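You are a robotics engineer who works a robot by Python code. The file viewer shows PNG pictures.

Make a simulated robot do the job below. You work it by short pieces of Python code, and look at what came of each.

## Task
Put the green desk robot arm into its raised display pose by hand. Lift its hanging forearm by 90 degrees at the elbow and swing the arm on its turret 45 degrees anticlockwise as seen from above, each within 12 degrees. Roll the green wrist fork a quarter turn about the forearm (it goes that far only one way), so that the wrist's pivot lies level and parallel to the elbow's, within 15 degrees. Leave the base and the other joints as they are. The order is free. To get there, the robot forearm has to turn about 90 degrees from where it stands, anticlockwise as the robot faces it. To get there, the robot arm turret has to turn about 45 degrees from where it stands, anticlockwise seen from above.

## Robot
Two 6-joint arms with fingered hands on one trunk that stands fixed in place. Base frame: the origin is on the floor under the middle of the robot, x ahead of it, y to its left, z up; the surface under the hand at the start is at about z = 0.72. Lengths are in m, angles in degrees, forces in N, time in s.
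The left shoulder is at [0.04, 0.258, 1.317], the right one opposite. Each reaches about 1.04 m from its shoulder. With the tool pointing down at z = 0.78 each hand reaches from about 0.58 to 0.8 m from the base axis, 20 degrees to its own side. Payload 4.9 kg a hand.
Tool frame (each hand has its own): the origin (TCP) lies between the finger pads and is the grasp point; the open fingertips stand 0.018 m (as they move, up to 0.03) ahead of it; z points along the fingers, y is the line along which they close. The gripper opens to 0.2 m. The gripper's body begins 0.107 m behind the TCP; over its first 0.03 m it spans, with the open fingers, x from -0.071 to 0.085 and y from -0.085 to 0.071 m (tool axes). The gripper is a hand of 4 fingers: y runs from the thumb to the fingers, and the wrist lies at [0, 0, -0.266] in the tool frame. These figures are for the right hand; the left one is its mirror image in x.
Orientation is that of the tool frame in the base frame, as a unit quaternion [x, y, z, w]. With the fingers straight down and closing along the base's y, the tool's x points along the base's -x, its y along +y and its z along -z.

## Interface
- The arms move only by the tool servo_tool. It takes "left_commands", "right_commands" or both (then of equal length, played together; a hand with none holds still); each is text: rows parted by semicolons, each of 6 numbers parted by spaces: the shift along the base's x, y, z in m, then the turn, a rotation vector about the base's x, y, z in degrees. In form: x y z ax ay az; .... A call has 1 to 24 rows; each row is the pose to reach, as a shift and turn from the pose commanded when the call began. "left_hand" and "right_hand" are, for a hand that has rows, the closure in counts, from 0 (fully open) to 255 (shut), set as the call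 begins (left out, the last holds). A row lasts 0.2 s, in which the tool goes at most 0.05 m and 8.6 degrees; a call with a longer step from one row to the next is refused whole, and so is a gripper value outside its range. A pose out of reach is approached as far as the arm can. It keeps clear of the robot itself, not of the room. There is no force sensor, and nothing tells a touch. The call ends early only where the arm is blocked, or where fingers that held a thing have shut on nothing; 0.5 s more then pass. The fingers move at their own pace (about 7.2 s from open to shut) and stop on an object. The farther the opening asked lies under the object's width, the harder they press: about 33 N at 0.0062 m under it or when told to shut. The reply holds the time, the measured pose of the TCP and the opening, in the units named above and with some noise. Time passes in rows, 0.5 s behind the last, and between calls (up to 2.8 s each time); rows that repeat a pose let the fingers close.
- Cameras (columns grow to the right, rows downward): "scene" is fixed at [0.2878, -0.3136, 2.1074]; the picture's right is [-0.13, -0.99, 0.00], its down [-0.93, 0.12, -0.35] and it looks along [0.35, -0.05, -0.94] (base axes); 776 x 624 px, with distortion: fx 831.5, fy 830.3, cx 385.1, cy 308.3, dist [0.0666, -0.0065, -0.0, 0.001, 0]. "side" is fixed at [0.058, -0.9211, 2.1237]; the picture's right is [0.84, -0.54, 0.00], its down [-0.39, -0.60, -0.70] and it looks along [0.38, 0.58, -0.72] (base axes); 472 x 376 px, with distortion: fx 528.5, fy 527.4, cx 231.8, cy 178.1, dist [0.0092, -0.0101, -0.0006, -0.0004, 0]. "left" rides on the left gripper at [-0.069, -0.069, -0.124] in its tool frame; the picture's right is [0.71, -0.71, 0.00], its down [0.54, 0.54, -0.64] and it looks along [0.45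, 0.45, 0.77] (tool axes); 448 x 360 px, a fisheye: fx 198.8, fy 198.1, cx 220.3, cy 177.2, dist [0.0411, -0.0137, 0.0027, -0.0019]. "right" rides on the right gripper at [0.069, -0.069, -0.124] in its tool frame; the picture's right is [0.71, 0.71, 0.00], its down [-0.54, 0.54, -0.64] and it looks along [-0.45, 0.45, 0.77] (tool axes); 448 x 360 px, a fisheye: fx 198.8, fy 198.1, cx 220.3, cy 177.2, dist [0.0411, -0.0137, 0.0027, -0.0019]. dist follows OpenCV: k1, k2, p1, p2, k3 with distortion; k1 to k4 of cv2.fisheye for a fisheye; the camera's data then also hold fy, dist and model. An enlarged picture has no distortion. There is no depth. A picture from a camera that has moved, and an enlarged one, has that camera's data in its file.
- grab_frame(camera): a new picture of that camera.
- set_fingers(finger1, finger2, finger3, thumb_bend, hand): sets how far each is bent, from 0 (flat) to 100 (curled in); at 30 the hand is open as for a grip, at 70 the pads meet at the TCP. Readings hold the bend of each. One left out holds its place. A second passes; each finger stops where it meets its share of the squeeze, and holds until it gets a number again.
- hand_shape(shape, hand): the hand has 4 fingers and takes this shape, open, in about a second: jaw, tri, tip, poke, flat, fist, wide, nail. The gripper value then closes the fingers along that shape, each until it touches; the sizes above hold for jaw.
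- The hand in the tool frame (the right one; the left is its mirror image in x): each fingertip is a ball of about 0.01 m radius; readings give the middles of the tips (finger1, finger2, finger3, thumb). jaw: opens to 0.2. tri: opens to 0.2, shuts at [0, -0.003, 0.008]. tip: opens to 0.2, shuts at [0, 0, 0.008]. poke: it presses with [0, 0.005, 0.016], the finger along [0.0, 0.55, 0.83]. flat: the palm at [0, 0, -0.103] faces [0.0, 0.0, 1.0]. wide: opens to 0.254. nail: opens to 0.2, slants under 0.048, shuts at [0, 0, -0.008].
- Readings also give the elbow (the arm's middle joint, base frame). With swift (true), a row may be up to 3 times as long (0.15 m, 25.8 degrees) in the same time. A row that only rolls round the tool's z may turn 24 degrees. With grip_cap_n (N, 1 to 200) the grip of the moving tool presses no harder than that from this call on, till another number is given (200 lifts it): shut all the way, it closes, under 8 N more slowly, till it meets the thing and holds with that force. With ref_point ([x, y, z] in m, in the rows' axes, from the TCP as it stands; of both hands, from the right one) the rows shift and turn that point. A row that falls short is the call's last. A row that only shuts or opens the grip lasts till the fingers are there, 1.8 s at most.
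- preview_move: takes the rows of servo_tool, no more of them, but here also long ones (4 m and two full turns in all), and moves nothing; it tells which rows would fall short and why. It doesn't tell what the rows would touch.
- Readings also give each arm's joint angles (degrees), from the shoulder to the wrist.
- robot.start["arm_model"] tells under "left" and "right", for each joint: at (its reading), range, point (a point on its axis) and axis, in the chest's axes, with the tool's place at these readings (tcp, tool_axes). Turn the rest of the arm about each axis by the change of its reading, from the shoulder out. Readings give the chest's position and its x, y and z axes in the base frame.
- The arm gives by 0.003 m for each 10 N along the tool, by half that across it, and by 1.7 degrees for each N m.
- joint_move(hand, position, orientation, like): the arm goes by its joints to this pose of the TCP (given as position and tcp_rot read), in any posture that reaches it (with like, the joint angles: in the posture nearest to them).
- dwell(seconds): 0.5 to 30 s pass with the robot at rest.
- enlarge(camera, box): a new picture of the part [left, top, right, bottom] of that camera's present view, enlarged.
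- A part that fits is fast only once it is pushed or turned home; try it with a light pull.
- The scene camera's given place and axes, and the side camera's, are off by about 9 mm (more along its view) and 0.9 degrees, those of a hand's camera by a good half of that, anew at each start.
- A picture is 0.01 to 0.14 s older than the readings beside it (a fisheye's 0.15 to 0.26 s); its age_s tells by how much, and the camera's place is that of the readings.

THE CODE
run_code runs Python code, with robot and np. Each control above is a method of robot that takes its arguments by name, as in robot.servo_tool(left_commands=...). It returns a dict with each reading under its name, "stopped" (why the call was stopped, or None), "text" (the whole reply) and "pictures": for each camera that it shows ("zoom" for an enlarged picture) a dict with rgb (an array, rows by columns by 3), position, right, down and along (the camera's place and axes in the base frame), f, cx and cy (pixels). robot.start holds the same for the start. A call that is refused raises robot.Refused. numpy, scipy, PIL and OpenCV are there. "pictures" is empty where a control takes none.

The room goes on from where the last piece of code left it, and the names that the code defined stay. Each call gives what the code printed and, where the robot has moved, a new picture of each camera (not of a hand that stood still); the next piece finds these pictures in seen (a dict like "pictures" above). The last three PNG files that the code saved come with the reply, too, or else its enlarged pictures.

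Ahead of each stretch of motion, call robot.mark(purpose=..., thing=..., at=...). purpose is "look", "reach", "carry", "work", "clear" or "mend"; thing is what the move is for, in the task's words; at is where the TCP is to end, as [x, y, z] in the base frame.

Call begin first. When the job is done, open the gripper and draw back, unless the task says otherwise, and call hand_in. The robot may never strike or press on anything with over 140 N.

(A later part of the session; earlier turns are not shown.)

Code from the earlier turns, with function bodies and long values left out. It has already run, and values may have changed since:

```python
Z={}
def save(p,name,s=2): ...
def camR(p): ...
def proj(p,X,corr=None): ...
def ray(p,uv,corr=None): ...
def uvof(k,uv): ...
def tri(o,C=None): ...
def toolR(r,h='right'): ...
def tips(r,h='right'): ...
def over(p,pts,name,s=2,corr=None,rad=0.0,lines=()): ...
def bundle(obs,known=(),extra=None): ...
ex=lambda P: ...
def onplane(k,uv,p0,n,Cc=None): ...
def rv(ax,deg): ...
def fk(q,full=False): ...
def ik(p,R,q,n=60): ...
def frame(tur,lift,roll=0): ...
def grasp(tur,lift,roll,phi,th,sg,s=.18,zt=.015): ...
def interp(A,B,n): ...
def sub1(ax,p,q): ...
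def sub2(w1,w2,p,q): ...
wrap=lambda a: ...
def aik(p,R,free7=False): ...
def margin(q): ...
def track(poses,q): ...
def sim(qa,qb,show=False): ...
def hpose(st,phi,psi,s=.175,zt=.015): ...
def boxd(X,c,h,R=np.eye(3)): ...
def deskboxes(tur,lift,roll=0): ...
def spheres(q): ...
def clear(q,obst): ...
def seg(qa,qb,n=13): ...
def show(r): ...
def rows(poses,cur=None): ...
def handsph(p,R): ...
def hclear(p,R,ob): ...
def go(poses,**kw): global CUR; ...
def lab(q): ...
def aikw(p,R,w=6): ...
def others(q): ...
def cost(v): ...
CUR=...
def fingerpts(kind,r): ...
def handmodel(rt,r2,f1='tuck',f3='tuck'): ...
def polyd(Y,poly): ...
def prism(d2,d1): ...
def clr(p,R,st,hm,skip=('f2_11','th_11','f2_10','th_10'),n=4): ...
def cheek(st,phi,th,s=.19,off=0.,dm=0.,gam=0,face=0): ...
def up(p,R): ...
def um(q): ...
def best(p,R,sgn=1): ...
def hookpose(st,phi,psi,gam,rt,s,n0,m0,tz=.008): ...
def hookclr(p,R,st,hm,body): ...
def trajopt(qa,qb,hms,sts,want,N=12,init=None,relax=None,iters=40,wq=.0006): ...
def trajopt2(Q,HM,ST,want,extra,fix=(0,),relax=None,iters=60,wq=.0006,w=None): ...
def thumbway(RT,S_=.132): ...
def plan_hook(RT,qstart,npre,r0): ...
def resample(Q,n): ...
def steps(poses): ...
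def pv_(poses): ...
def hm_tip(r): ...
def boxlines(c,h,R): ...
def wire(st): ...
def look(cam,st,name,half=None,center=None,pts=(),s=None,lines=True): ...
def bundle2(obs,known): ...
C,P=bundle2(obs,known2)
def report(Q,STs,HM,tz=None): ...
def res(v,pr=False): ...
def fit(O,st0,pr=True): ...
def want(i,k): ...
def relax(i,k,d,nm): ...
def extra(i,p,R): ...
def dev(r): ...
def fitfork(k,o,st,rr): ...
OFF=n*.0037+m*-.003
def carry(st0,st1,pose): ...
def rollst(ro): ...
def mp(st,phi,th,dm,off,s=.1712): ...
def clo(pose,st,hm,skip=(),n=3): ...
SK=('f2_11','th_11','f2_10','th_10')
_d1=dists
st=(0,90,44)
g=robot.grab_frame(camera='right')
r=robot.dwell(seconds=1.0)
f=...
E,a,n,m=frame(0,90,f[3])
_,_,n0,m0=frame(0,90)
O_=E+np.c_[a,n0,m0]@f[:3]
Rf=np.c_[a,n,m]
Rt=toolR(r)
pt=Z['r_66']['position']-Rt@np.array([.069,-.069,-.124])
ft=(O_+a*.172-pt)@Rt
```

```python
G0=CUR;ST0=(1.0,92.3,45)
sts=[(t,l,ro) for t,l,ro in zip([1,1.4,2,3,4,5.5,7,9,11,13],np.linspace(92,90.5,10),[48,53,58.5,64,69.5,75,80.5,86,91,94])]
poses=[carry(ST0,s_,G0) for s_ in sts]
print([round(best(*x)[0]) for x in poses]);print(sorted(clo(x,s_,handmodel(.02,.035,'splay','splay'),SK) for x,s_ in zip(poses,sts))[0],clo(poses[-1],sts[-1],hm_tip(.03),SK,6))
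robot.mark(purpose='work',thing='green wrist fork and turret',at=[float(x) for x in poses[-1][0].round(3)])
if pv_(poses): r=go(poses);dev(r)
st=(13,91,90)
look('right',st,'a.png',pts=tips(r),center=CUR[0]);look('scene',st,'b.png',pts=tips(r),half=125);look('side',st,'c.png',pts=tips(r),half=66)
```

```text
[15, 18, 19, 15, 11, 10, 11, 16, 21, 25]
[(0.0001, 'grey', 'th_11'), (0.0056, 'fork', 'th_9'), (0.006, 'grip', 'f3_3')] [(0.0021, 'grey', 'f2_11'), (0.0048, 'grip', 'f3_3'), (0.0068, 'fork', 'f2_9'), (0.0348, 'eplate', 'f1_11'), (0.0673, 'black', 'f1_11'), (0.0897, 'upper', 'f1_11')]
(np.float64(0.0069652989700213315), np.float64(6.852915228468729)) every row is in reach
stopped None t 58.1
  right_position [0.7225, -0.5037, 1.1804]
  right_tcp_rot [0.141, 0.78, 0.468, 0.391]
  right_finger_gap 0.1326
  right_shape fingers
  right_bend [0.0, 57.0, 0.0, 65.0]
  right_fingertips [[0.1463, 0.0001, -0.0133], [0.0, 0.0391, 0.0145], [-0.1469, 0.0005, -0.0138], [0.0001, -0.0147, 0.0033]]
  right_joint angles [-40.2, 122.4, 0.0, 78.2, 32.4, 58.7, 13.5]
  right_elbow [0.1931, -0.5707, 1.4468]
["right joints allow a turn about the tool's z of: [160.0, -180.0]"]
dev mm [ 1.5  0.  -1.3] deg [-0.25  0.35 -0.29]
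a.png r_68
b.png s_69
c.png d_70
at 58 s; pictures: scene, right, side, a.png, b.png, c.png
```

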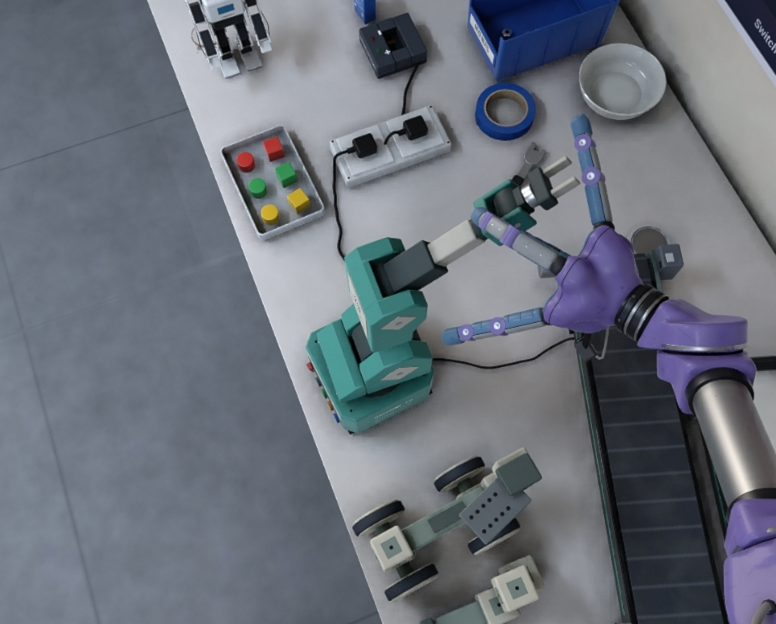

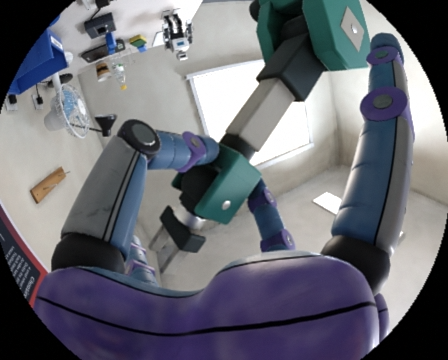

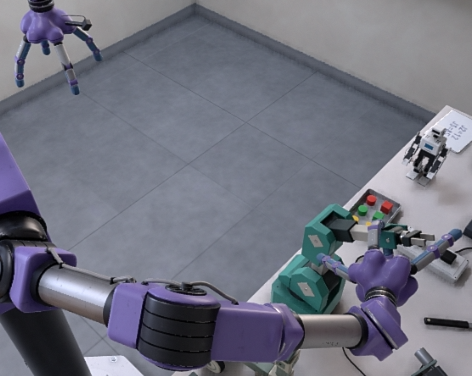

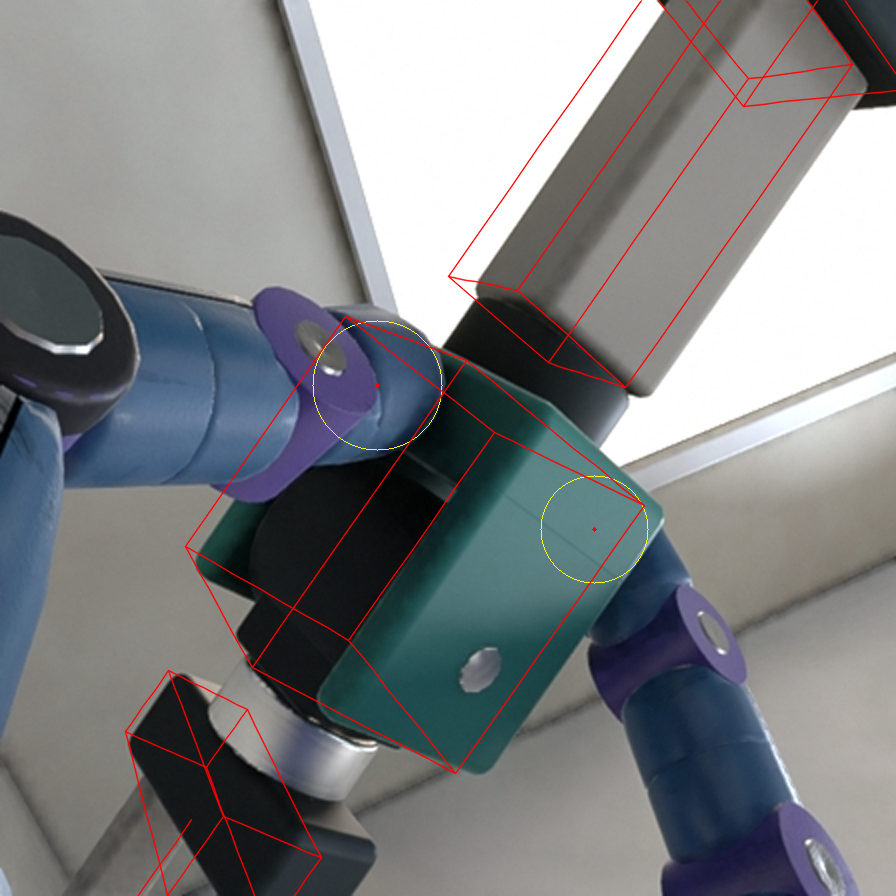

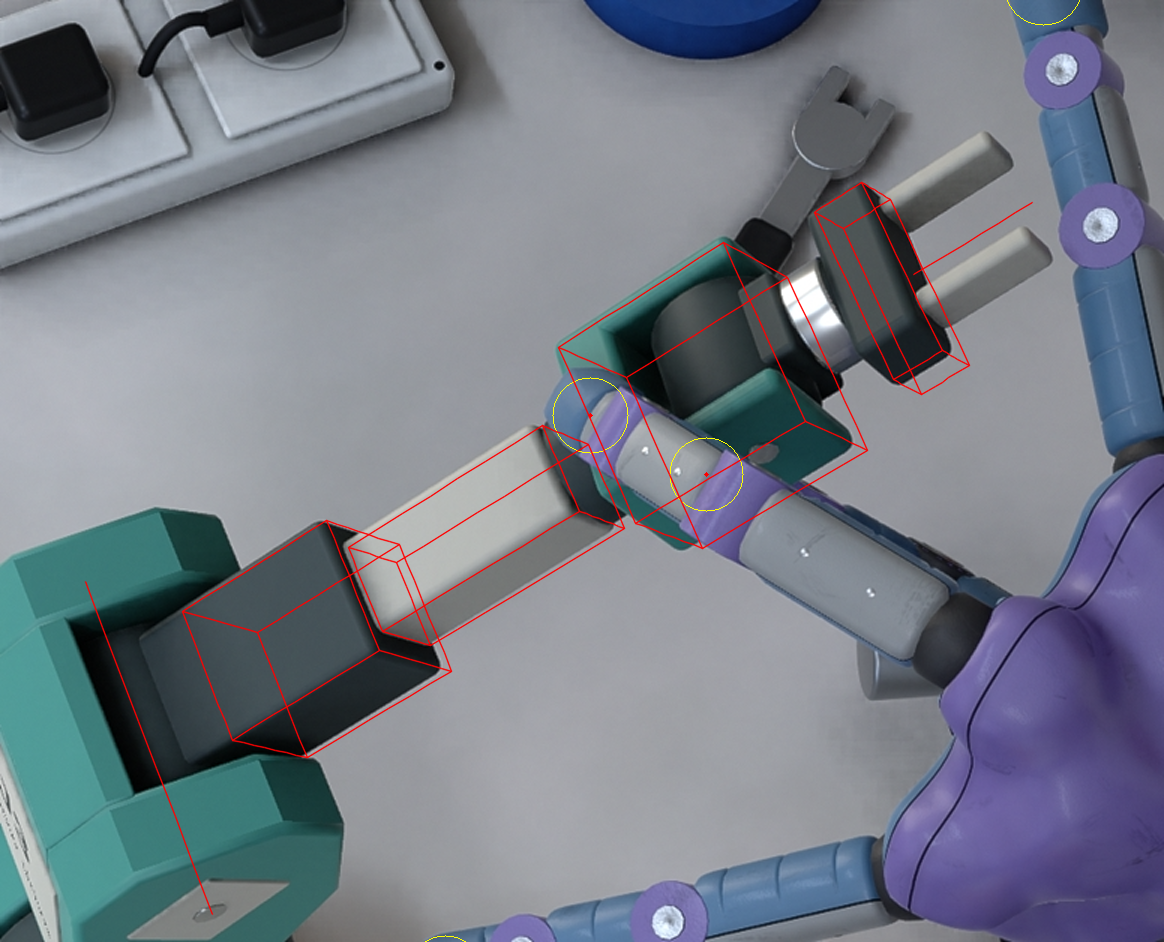

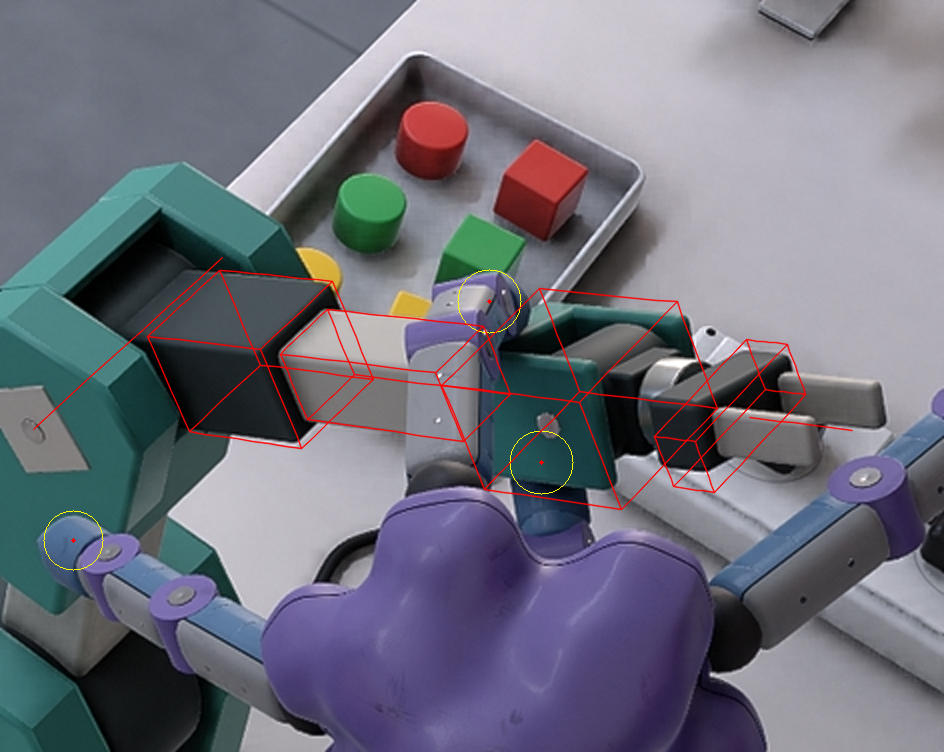

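```python
v=fit({'s_69':{'f_t_if':(557,345),'f_b_if':(728,235),'f_b_of':(775,368),'f_b_on':(857,440),'f_t_on':(680,552),'wpin':(763,455),'epin':(208,912)},
'd_70':{'f_b_if':(684,311),'f_b_of':(591,363),'f_b_on':(618,491),'wpin':(548,425),'epin':(33,430)}},[13,90,78])
st=(13,91,78)
f=fitfork('r_68',{'wpin':(480,669),'f_t_on':(546,402),'f_t_of':(666,516),'f_b_of':(485,777),'f_b_on':(314,708),'f_b_in':(195,567)},st,r)
def pads(k,f,st,r):
    E,a,n,m=frame(st[0],st[1],f[3]);_,_,n0,m0=frame(*st[:2]);O_=E+np.c_[a,n0,m0]@f[:3];Rf=np.c_[a,n,m]
    Rt=toolR(r);pt=Z[k]['position']-Rt@np.array([.069,-.069,-.124]);print((pt+np.array(r['right_fingertips'])[[1,3]]@Rt.T-O_)@Rf)
    ft=(O_+a*.172-pt)@Rt;print('axis point in tool',ft,'commanded, less OFF',(CUR[0]+CUR[1]@ft-E-OFF)@np.c_[a,n0,m0])
    print(clr(pt-(O_-E),Rt,(st[0],st[1],f[3]),handmodel(.015,.039,'splay','splay'),SK))
pads('r_68',f,st,r)
print([[round(best(*carry(ST0,(t,90.5,ro),G0))[0]) for ro in (100,105,110,115,120)] for t in (13,15,18)])
```

```text
s_69 f_t_if [ 0.7 -2.4]
   s_69 f_b_if [-2.3 -1. ]
   s_69 f_b_of [-0.2  3.5]
   s_69 f_b_on [-1.7  1.7]
   s_69 f_t_on [ 2.1 -1.2]
   s_69 wpin [ 0.6 -0.8]
   s_69 epin [0.7 0.8]
   d_70 f_b_if [2.9 0.7]
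   d_70 f_b_of [-0.4  0.8]
   d_70 f_b_on [-2.8 -1.1]
   d_70 wpin [ 1.6 -0.4]
   d_70 epin [-0.4 -0.3]
state [14.5 90.5 72.5] shift [-0.0018  0.0014 -0.0004]
shift mm [-0.8  3.3 -3.5] roll 79.2 rms mm 1.06
[[ 0.1704  0.0023  0.0295]
 [ 0.1738 -0.0002 -0.0253]]
axis point in tool [-0.0002  0.01    0.0094] commanded, less OFF [ 0.171   0.0015 -0.0029]
[(0.0034, 'grey', 'th_11'), (0.0073, 'fork', 'th_9'), (0.0096, 'grip', 'f3_3'), (0.0373, 'eplate', 'f1_11')]
[[20, 15, 9, 3, -99], [17, 11, 6, -99, -99], [12, 6, 0, -99, -99]]
at 58 s; pictures: none, as the robot has not moved
```

```python
sts=[(t,90.5,ro) for t,ro in ((13.3,98),(13.6,103),(13.9,107.5),(14,110.5))]
poses=[carry(ST0,s_,G0) for s_ in sts]
print(clo(poses[-1],(14,90.5,90),hm_tip(.03),SK,6))
robot.mark(purpose='work',thing='green wrist fork',at=[float(x) for x in poses[-1][0].round(3)])
if pv_(poses): r=go(poses);dev(r)
st=(14,91,90)
look('right',st,'a.png',pts=tips(r),center=CUR[0]);look('scene',st,'b.png',half=80,center=CUR[0],lines=False);look('side',st,'c.png',half=45,center=CUR[0],lines=False)
```

```text
[(-0.0003, 'fork', 'f2_9'), (0.0003, 'grey', 'f2_11'), (0.0081, 'grip', 'f3_3'), (0.0363, 'eplate', 'f1_11'), (0.0628, 'black', 'f1_11'), (0.0798, 'upper', 'f1_11')]
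(np.float64(0.001902918969572813), np.float64(5.177074674477291)) every row is in reach
stopped None t 59.3
  right_position [0.729, -0.5046, 1.1784]
  right_tcp_rot [0.023, 0.728, 0.534, 0.43]
  right_finger_gap 0.1326
  right_shape fingers
  right_bend [0.0, 57.0, 0.0, 65.0]
  right_fingertips [[0.1463, 0.0001, -0.0133], [0.0, 0.0391, 0.0145], [-0.1469, 0.0005, -0.0138], [0.0001, -0.0147, 0.0033]]
  right_joint angles [-59.3, 130.3, 0.0, 62.1, 39.3, 91.6, -11.8]
  right_elbow [0.2664, -0.5437, 1.4121]
["right joints allow a turn about the tool's z of: [180.0, -160.0]"]
dev mm [ 2.1 -0.4 -1.1] deg [-0.43  0.27 -0.16]
a.png r_71
b.png s_72
c.png d_73
at 59 s; pictures: scene, right, side, a.png, b.png, c.png
```

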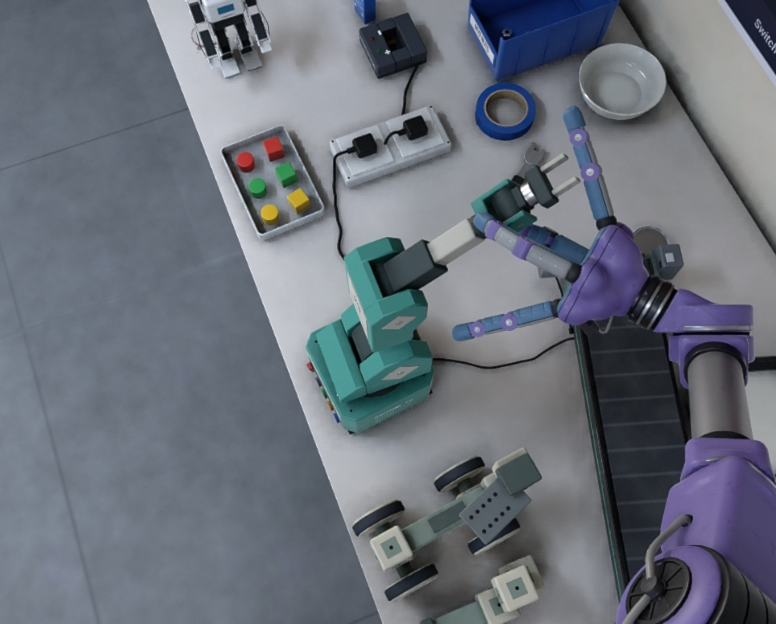

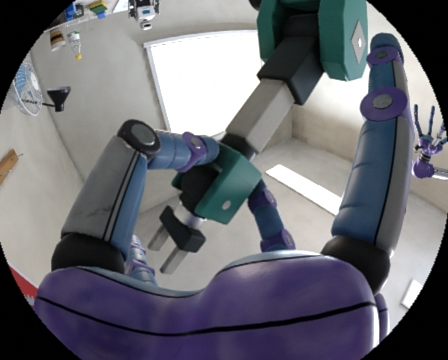

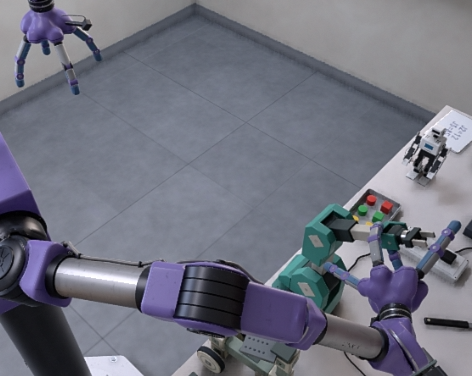

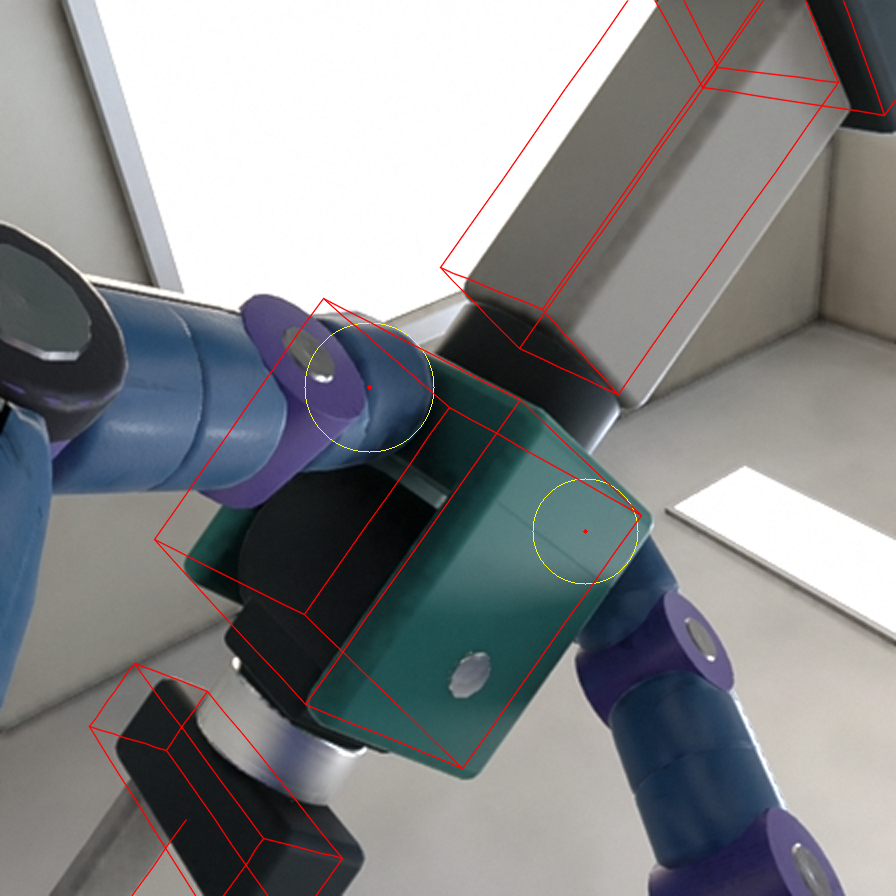

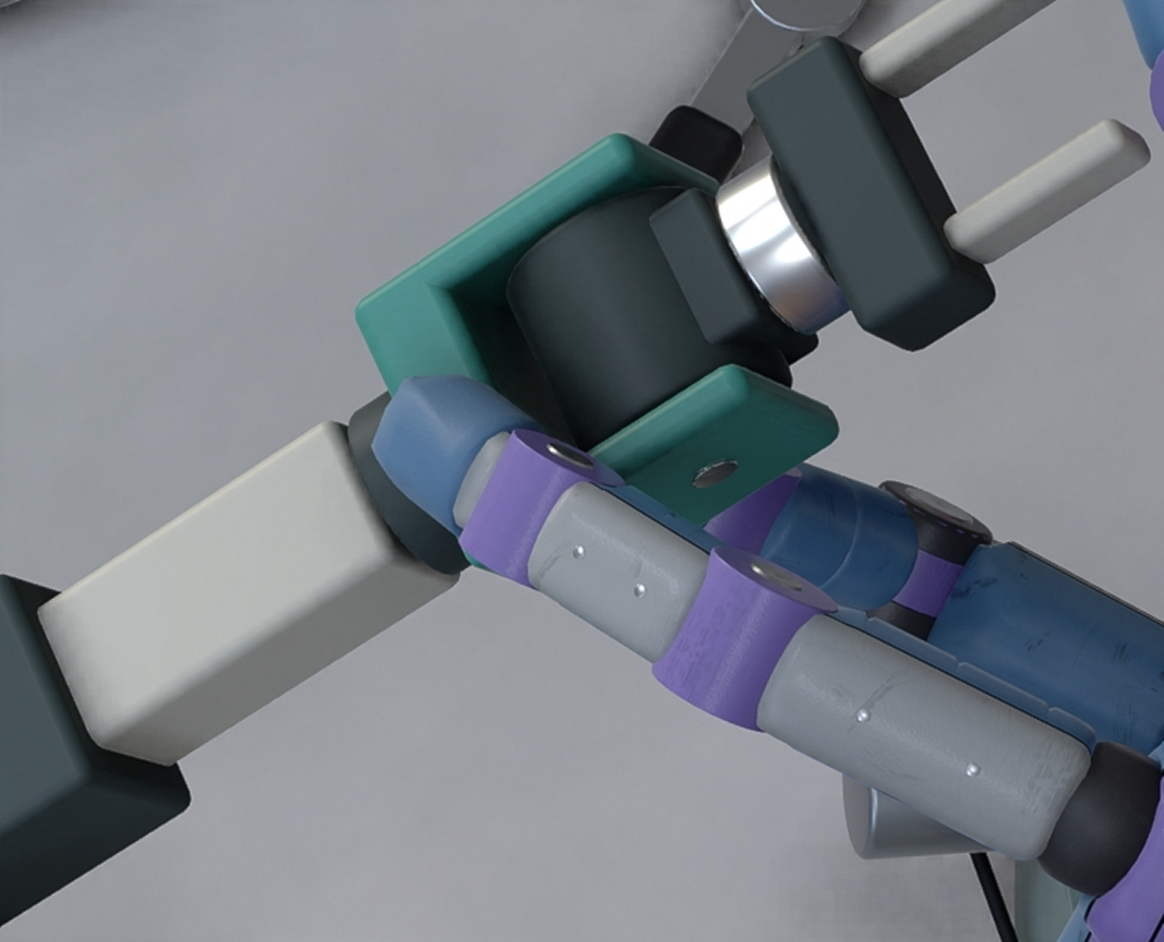

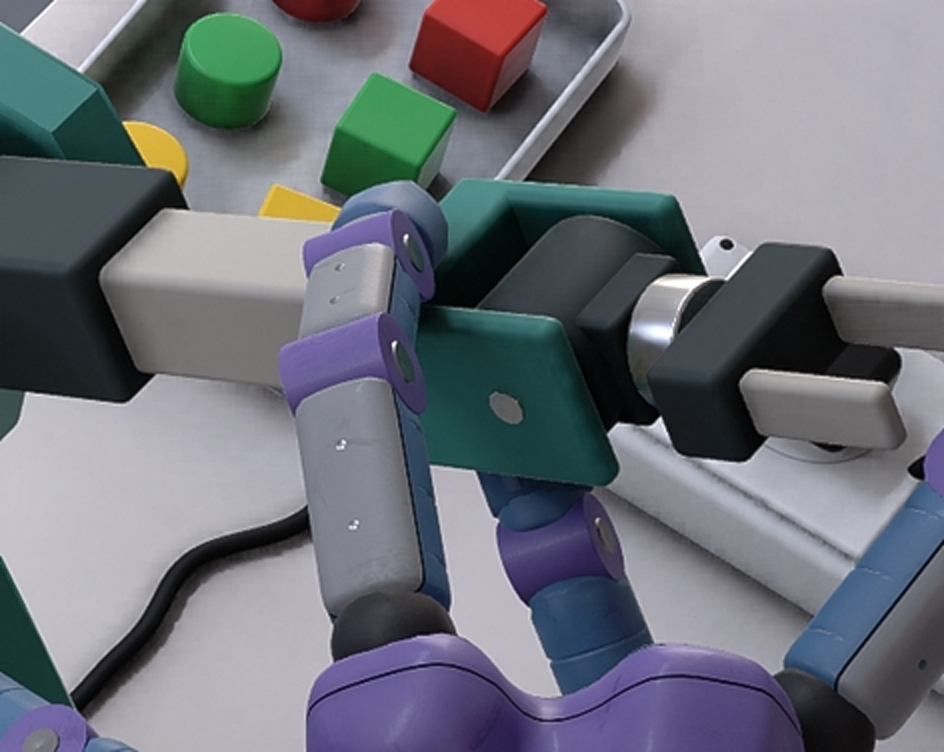

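```python
f=fitfork('r_71',{'wpin':(470,675),'f_t_on':(537,405),'f_t_of':(656,520),'f_b_of':(472,782),'f_b_on':(304,714),'f_b_in':(182,572)},st,r);pads('r_71',f,st,r)
def edge_roll(k,u1,u2,st,which):
    "roll from the image direction of an edge that lies across the forearm"
    c,d1=ray(Z[k],uvof(k,u1),C[k[0]]);_,d2=ray(Z[k],uvof(k,u2),C[k[0]]);E,a,n,m=frame(*st[:2]);e=np.cross(np.cross(d1,d2),a)
    ang=np.degrees(np.arctan2(-e@m,e@n));return round((ang+(0 if which=='n' else 90))%180,1)
print('roll by edges',edge_roll('d_73',(562,330),(617,470),st,'m'),edge_roll('d_73',(760,248),(652,372),st,'n'),'grey ref',edge_roll('d_73',(103,278),(138,370),st,'m'))
HMp=handmodel(.0425,.065,'splay','splay');tz=HMp[0][-1];qc=best(*CUR)[1];LF=91.3;TS=13.5
way=[(TS,.175,-.052,-.015),(TS,.179,-.046,-.04),(TS,.184,-.028,-.054),(TS,.188,-.008,-.053),(TS,.189,0,-.044)]+[(t,.189,0,-.035) for t in np.linspace(TS+1.5,45,9)]
T=[];Qi=[qc];STs=[(TS,LF,90)]
for j,(t,s_,n_,m_) in enumerate(way):
    E,a,n,m=frame(t,LF);T.append(E+OFF+a*s_+n*n_+m*m_);STs.append((t,LF,90));u=min(1,(j+1)/6)
    R=cheek((t,LF,0),60+(t-TS)*.9,-20+28*u,gam=15*u)[1];Qi.append(ik(T[-1]-R@tz,R,Qi[-1])[0])
def relax(i,k,d,nm):
    if k=='fork' and i>=4:
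        for s_,add in (('th_11',1),('th_10',.02),('th_9',.01)): d[nm.index(s_)]+=add
    return d
dists=lambda X,st:_d1(X-OFF,st)
QP=trajopt2(Qi,[HMp]*len(Qi),STs,lambda i,k:.018,lambda i,p,R:(p+R@tz-T[i-1])*(20 if i>=4 else 4),relax=relax)
report(QP,STs,[HMp]*len(Qi));dists=_d1
pv_([fk(q) for q in resample(QP,21)])
```

```text
shift mm [ 0.3  1.1 -4.7] roll 95.2 rms mm 1.11
[[ 0.1707  0.002   0.0305]
 [ 0.1742 -0.001  -0.0243]]
axis point in tool [0.0004 0.0091 0.0089] commanded, less OFF [ 0.1707 -0.0005 -0.0041]
[(0.0019, 'grey', 'th_11'), (0.0063, 'fork', 'th_9'), (0.009, 'grip', 'f3_3'), (0.039, 'eplate', 'f1_11')]
roll by edges 89.5 91.4 grey ref 87.0
cost 0.0028056753931080675
0 [14. 91. 90.] [-59. 130.  62.  39.  92. -12.] [ 0.169 -0.046  0.011] phi 59 psi -21 [(0.0117, 'grip', 'f3_3'), (0.0207, 'fork', 'th_11'), (0.0272, 'grey', 'th_11')]
1 [14. 91. 90.] [-53. 125.  67.  33.  87.  -0.] [ 0.175 -0.048 -0.018] phi 58 psi -19 [(0.0221, 'fork', 'th_11'), (0.0264, 'grip', 'f3_10'), (0.0297, 'grey', 'th_11')]
2 [14. 91. 90.] [-47. 120.  70.  28.  84.  10.] [ 0.18  -0.041 -0.042] phi 58 psi -19 [(0.0184, 'fork', 'th_11'), (0.0336, 'grey', 'th_11'), (0.0356, 'grip', 'f3_11')]
3 [14. 91. 90.] [-42. 117.  72.  24.  83.  16.] [ 0.184 -0.024 -0.056] phi 59 psi -21 [(0.0178, 'fork', 'th_11'), (0.0367, 'grey', 'th_11'), (0.0376, 'grip', 'f3_11')]
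4 [14. 91. 90.] [-40. 116.  74.  26.  83.  18.] [ 0.189 -0.004 -0.056] phi 62 psi -24 [(0.016, 'fork', 'th_11'), (0.0359, 'grey', 'th_11'), (0.0374, 'grip', 'th_11')]
5 [14. 91. 90.] [-40. 117.  75.  29.  82.  19.] [ 0.19   0.004 -0.047] phi 63 psi -24 [(0.007, 'fork', 'th_11'), (0.029, 'grey', 'th_11'), (0.0297, 'grip', 'th_11')]
6 [15. 91. 90.] [-41. 118.  75.  34.  80.  18.] [ 0.19   0.004 -0.038] phi 66 psi -21 [(-0.0018, 'fork', 'th_11'), (0.0226, 'grey', 'th_11'), (0.0235, 'grip', 'th_11')]
7 [19. 91. 90.] [-43. 120.  75.  38.  79.  17.] [ 0.189  0.004 -0.037] phi 70 psi -18 [(-0.002, 'fork', 'th_11'), (0.0224, 'grey', 'th_11'), (0.0234, 'grip', 'th_11')]
8 [22. 91. 90.] [-45. 122.  74.  41.  80.  15.] [ 0.189  0.004 -0.037] phi 74 psi -15 [(-0.002, 'fork', 'th_11'), (0.0224, 'grey', 'th_11'), (0.0234, 'grip', 'th_11')]
9 [26. 91. 90.] [-47. 125.  73.  44.  81.  13.] [ 0.189  0.004 -0.037] phi 78 psi -13 [(-0.002, 'fork', 'th_11'), (0.0224, 'grey', 'th_11'), (0.0234, 'grip', 'th_11')]
10 [30. 91. 90.] [-49. 127.  72.  47.  82.  11.] [ 0.189  0.004 -0.037] phi 82 psi -11 [(-0.002, 'fork', 'th_11'), (0.0224, 'grey', 'th_11'), (0.0234, 'grip', 'th_11')]
11 [34. 91. 90.] [-52. 129.  70.  50.  84.   9.] [ 0.189  0.004 -0.037] phi 85 psi -9 [(-0.002, 'fork', 'th_11'), (0.0224, 'grey', 'th_11'), (0.0234, 'grip', 'th_11')]
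12 [38. 91. 90.] [-54. 131.  68.  53.  85.   7.] [ 0.189  0.004 -0.037] phi 88 psi -7 [(-0.002, 'fork', 'th_11'), (0.0224, 'grey', 'th_11'), (0.0234, 'grip', 'th_11')]
13 [41. 91. 90.] [-56. 133.  66.  55.  87.   6.] [ 0.189  0.005 -0.036] phi 92 psi -6 [(-0.002, 'fork', 'th_11'), (0.0224, 'grey', 'th_11'), (0.0234, 'grip', 'th_11')]
14 [45. 91. 90.] [-59. 135.  64.  57.  89.   5.] [ 0.189  0.005 -0.036] phi 95 psi -4 [(-0.002, 'fork', 'th_11'), (0.0224, 'grey', 'th_11'), (0.0235, 'grip', 'th_11')]
(np.float64(0.017787996666372194), np.float64(5.867112891947329)) every row is in reach
at 59 s; pictures: scene, side
```

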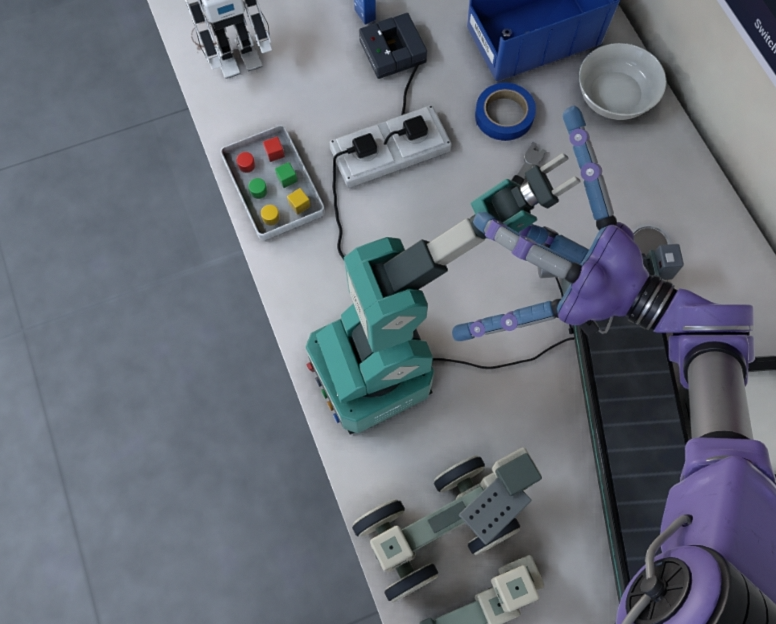

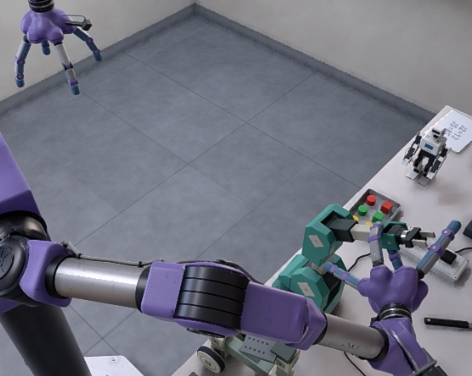

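```python
robot.mark(purpose='clear',thing='green wrist fork',at=[float(x) for x in CUR[0].round(3)])
r=robot.set_fingers(finger2=48,thumb_bend=57,hand='right');show(r)
ft=np.array(r['right_fingertips'])
if ft[1,1]>.046 and ft[3,1]<-.028:
    poses=[fk(q) for q in resample(QP[:6],7)]
    robot.mark(purpose='reach',thing='green desk robot arm, to swing its turret',at=[float(x) for x in poses[-1][0].round(3)])
    r=go(poses);dev(r)
st=(13.5,91.3,90)
look('right',st,'a.png',pts=tips(r),center=tips(r)[3]);look('scene',st,'b.png',pts=tips(r),half=125);look('side',st,'c.png',pts=tips(r),half=66)
```

```text
stopped None t 60.6
  right_position [0.7291, -0.5061, 1.1796]
  right_tcp_rot [0.023, 0.726, 0.537, 0.43]
  right_finger_gap 0.1389
  right_shape fingers
  right_bend [0.0, 51.0, 0.0, 56.0]
  right_fingertips [[0.1463, 0.0001, -0.0133], [-0.0006, 0.056, 0.0097], [-0.1469, 0.0005, -0.0138], [0.0, -0.0435, 0.008]]
  right_joint angles [-59.5, 130.4, 0.0, 61.9, 39.4, 92.2, -11.8]
  right_elbow [0.2665, -0.5428, 1.4114]
stopped None t 62.5
  right_position [0.6793, -0.5179, 1.2398]
  right_tcp_rot [0.179, 0.674, 0.637, 0.329]
  right_finger_gap 0.1389
  right_shape fingers
  right_bend [0.0, 48.0, 0.0, 56.0]
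  right_fingertips [[0.1463, 0.0001, -0.0133], [-0.0002, 0.0649, 0.008], [-0.1469, 0.0005, -0.0138], [0.0, -0.0435, 0.008]]
  right_joint angles [-40.0, 117.0, 0.0, 74.4, 28.8, 81.9, 19.1]
  right_elbow [0.1725, -0.592, 1.4232]
["right joints allow a turn about the tool's z of: [150.0, -190.0]"]
dev mm [ 1.2 -0.8  0.7] deg [-0.46  0.16  0.11]
a.png r_74
b.png s_75
c.png d_76
at 62 s; pictures: scene, right, side, a.png, b.png, c.png
```

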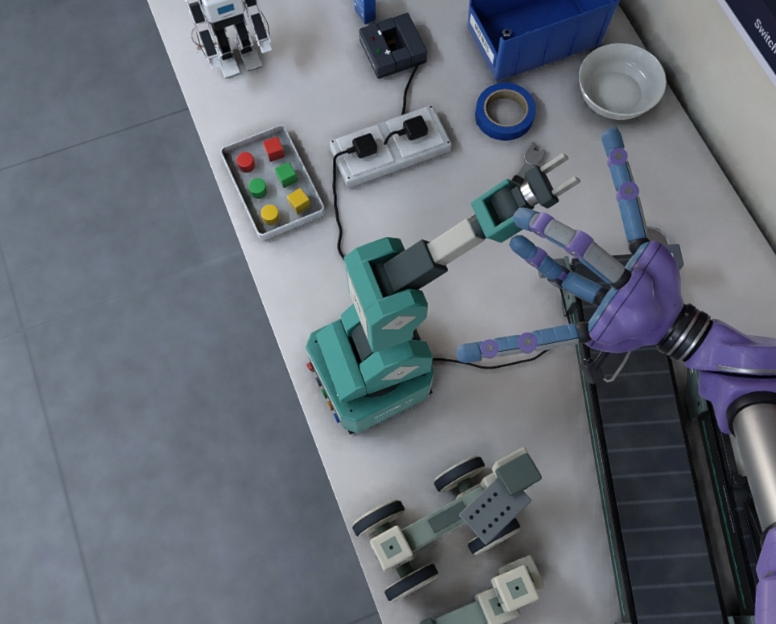

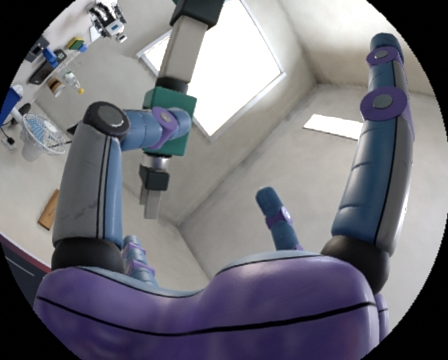

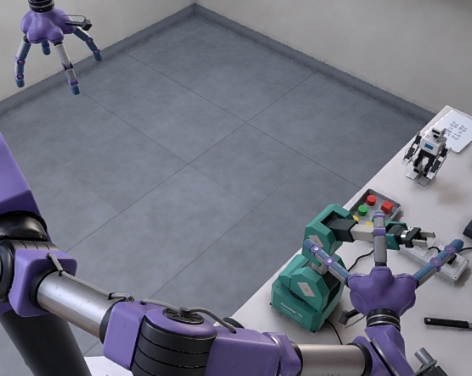

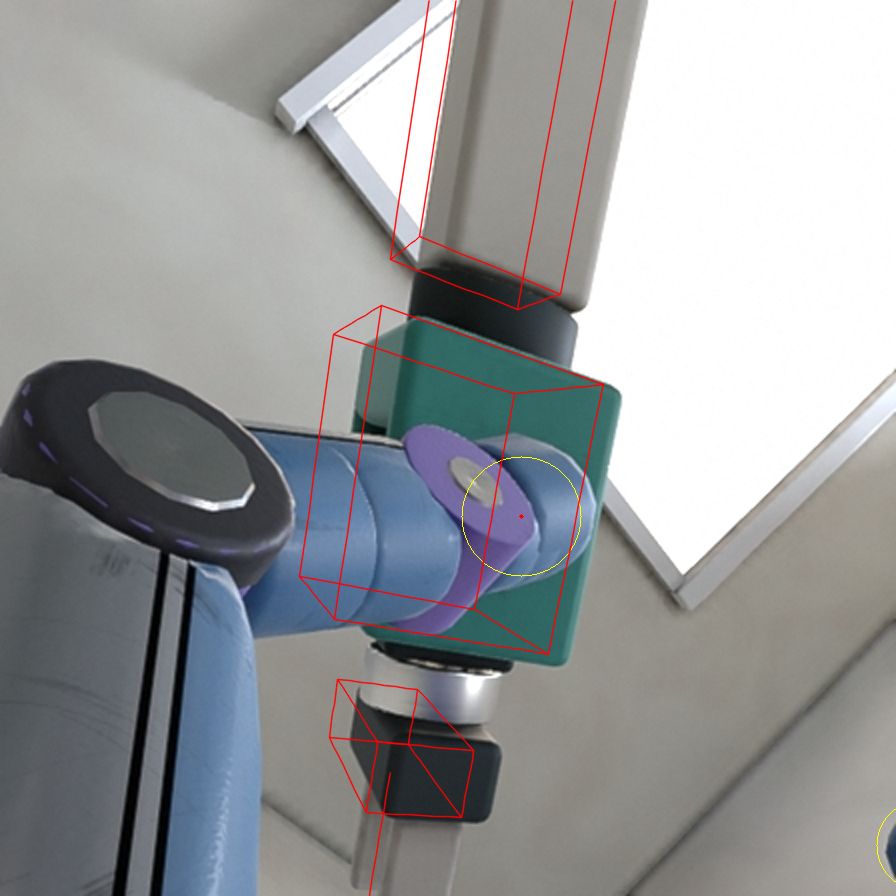

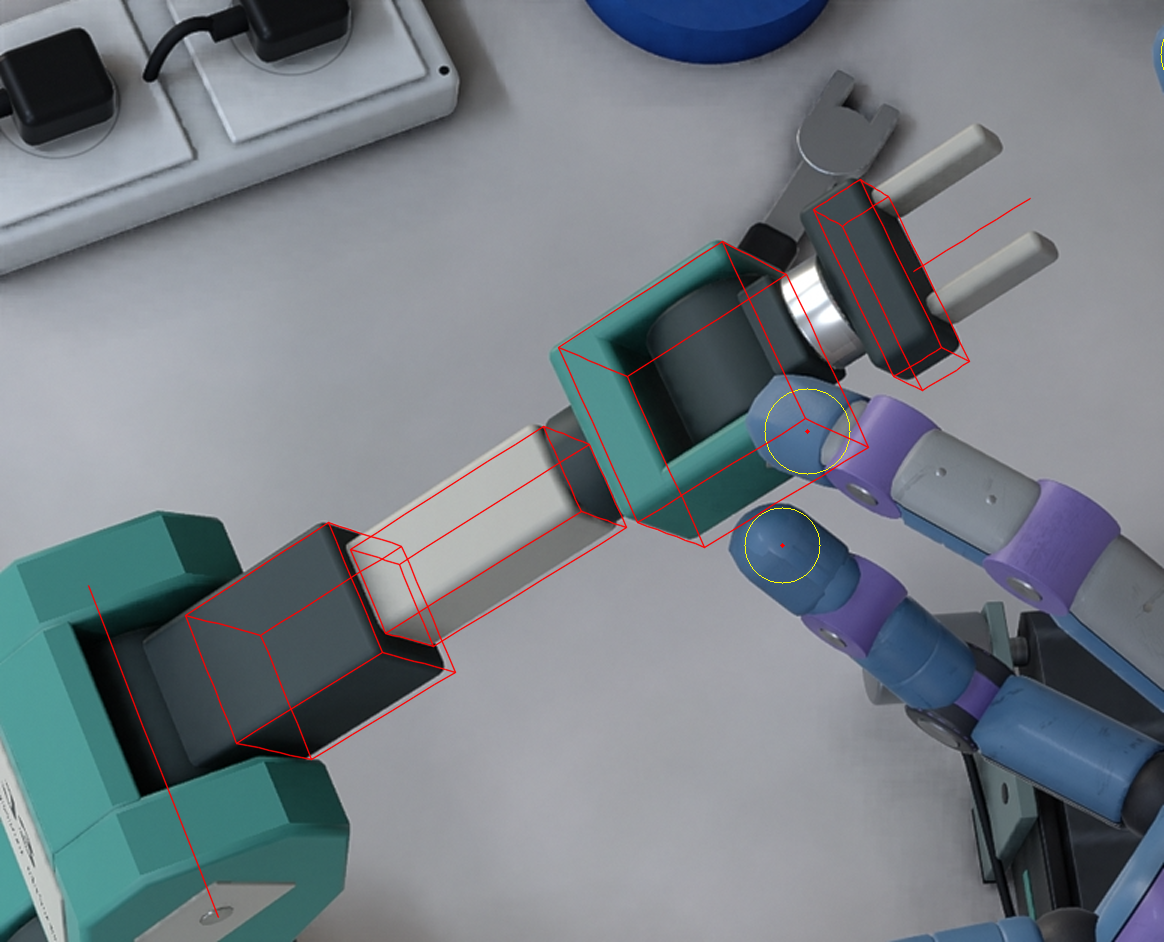

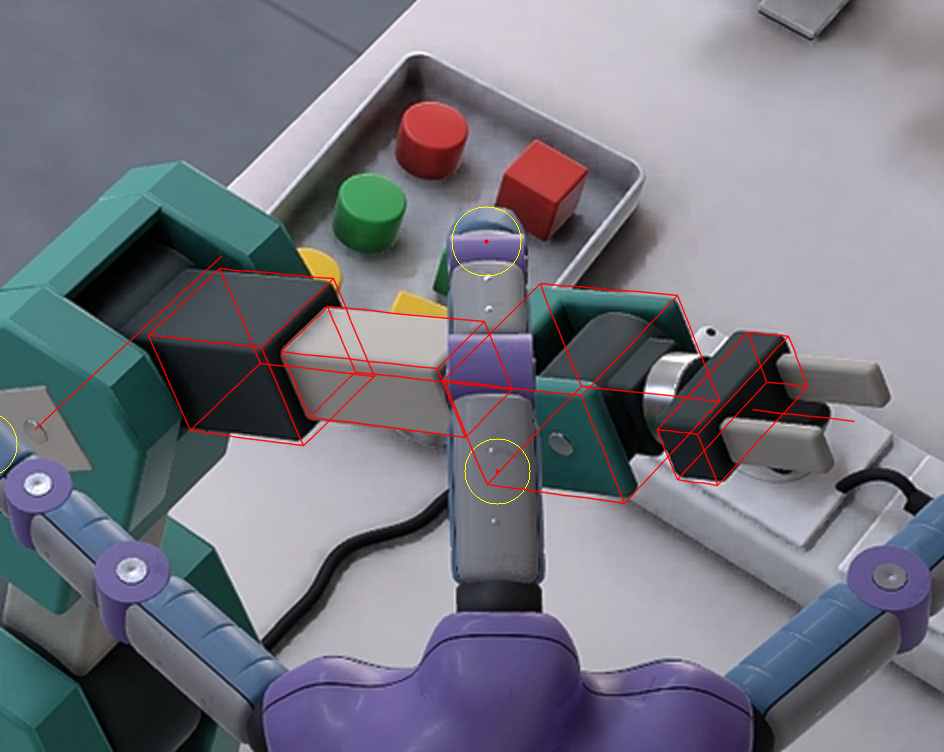

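```python
poses=[fk(q) for q in resample(QP[5:],14)]
robot.mark(purpose='work',thing='turret of the green desk robot arm',at=[float(x) for x in poses[-1][0].round(3)])
if pv_(poses): r=go(poses);dev(r)
st=(45,91.3,90)
look('right',st,'a.png',pts=tips(r),center=tips(r)[3]);look('scene',st,'b.png',pts=tips(r),half=140,center=frame(45,91)[0]+frame(45,91)[1]*.08);look('side',st,'c.png',pts=tips(r),half=75,center=frame(45,91)[0]+frame(45,91)[1]*.1)
```

```text
(np.float64(0.009207753845370276), np.float64(1.5728068274450746)) every row is in reach
stopped None t 65.7
  right_position [0.7809, -0.4849, 1.2367]
  right_tcp_rot [0.175, 0.646, 0.629, 0.397]
  right_finger_gap 0.1369
  right_shape fingers
  right_bend [0.0, 48.0, 0.0, 60.0]
  right_fingertips [[0.1463, 0.0001, -0.0133], [-0.0002, 0.0649, 0.008], [-0.1469, 0.0005, -0.0138], [0.0005, -0.0356, 0.0082]]
  right_joint angles [-58.5, 135.3, 0.0, 64.2, 57.0, 88.5, 5.5]
  right_elbow [0.2835, -0.5188, 1.4263]
["right joints allow a turn about the tool's z of: [160.0, -170.0]"]
dev mm [ 1.9 -2.1 -0.6] deg [-0.29  0.3  -0.12]
a.png r_77
b.png s_78
c.png d_79
at 66 s; pictures: scene, right, side, a.png, b.png, c.png
```

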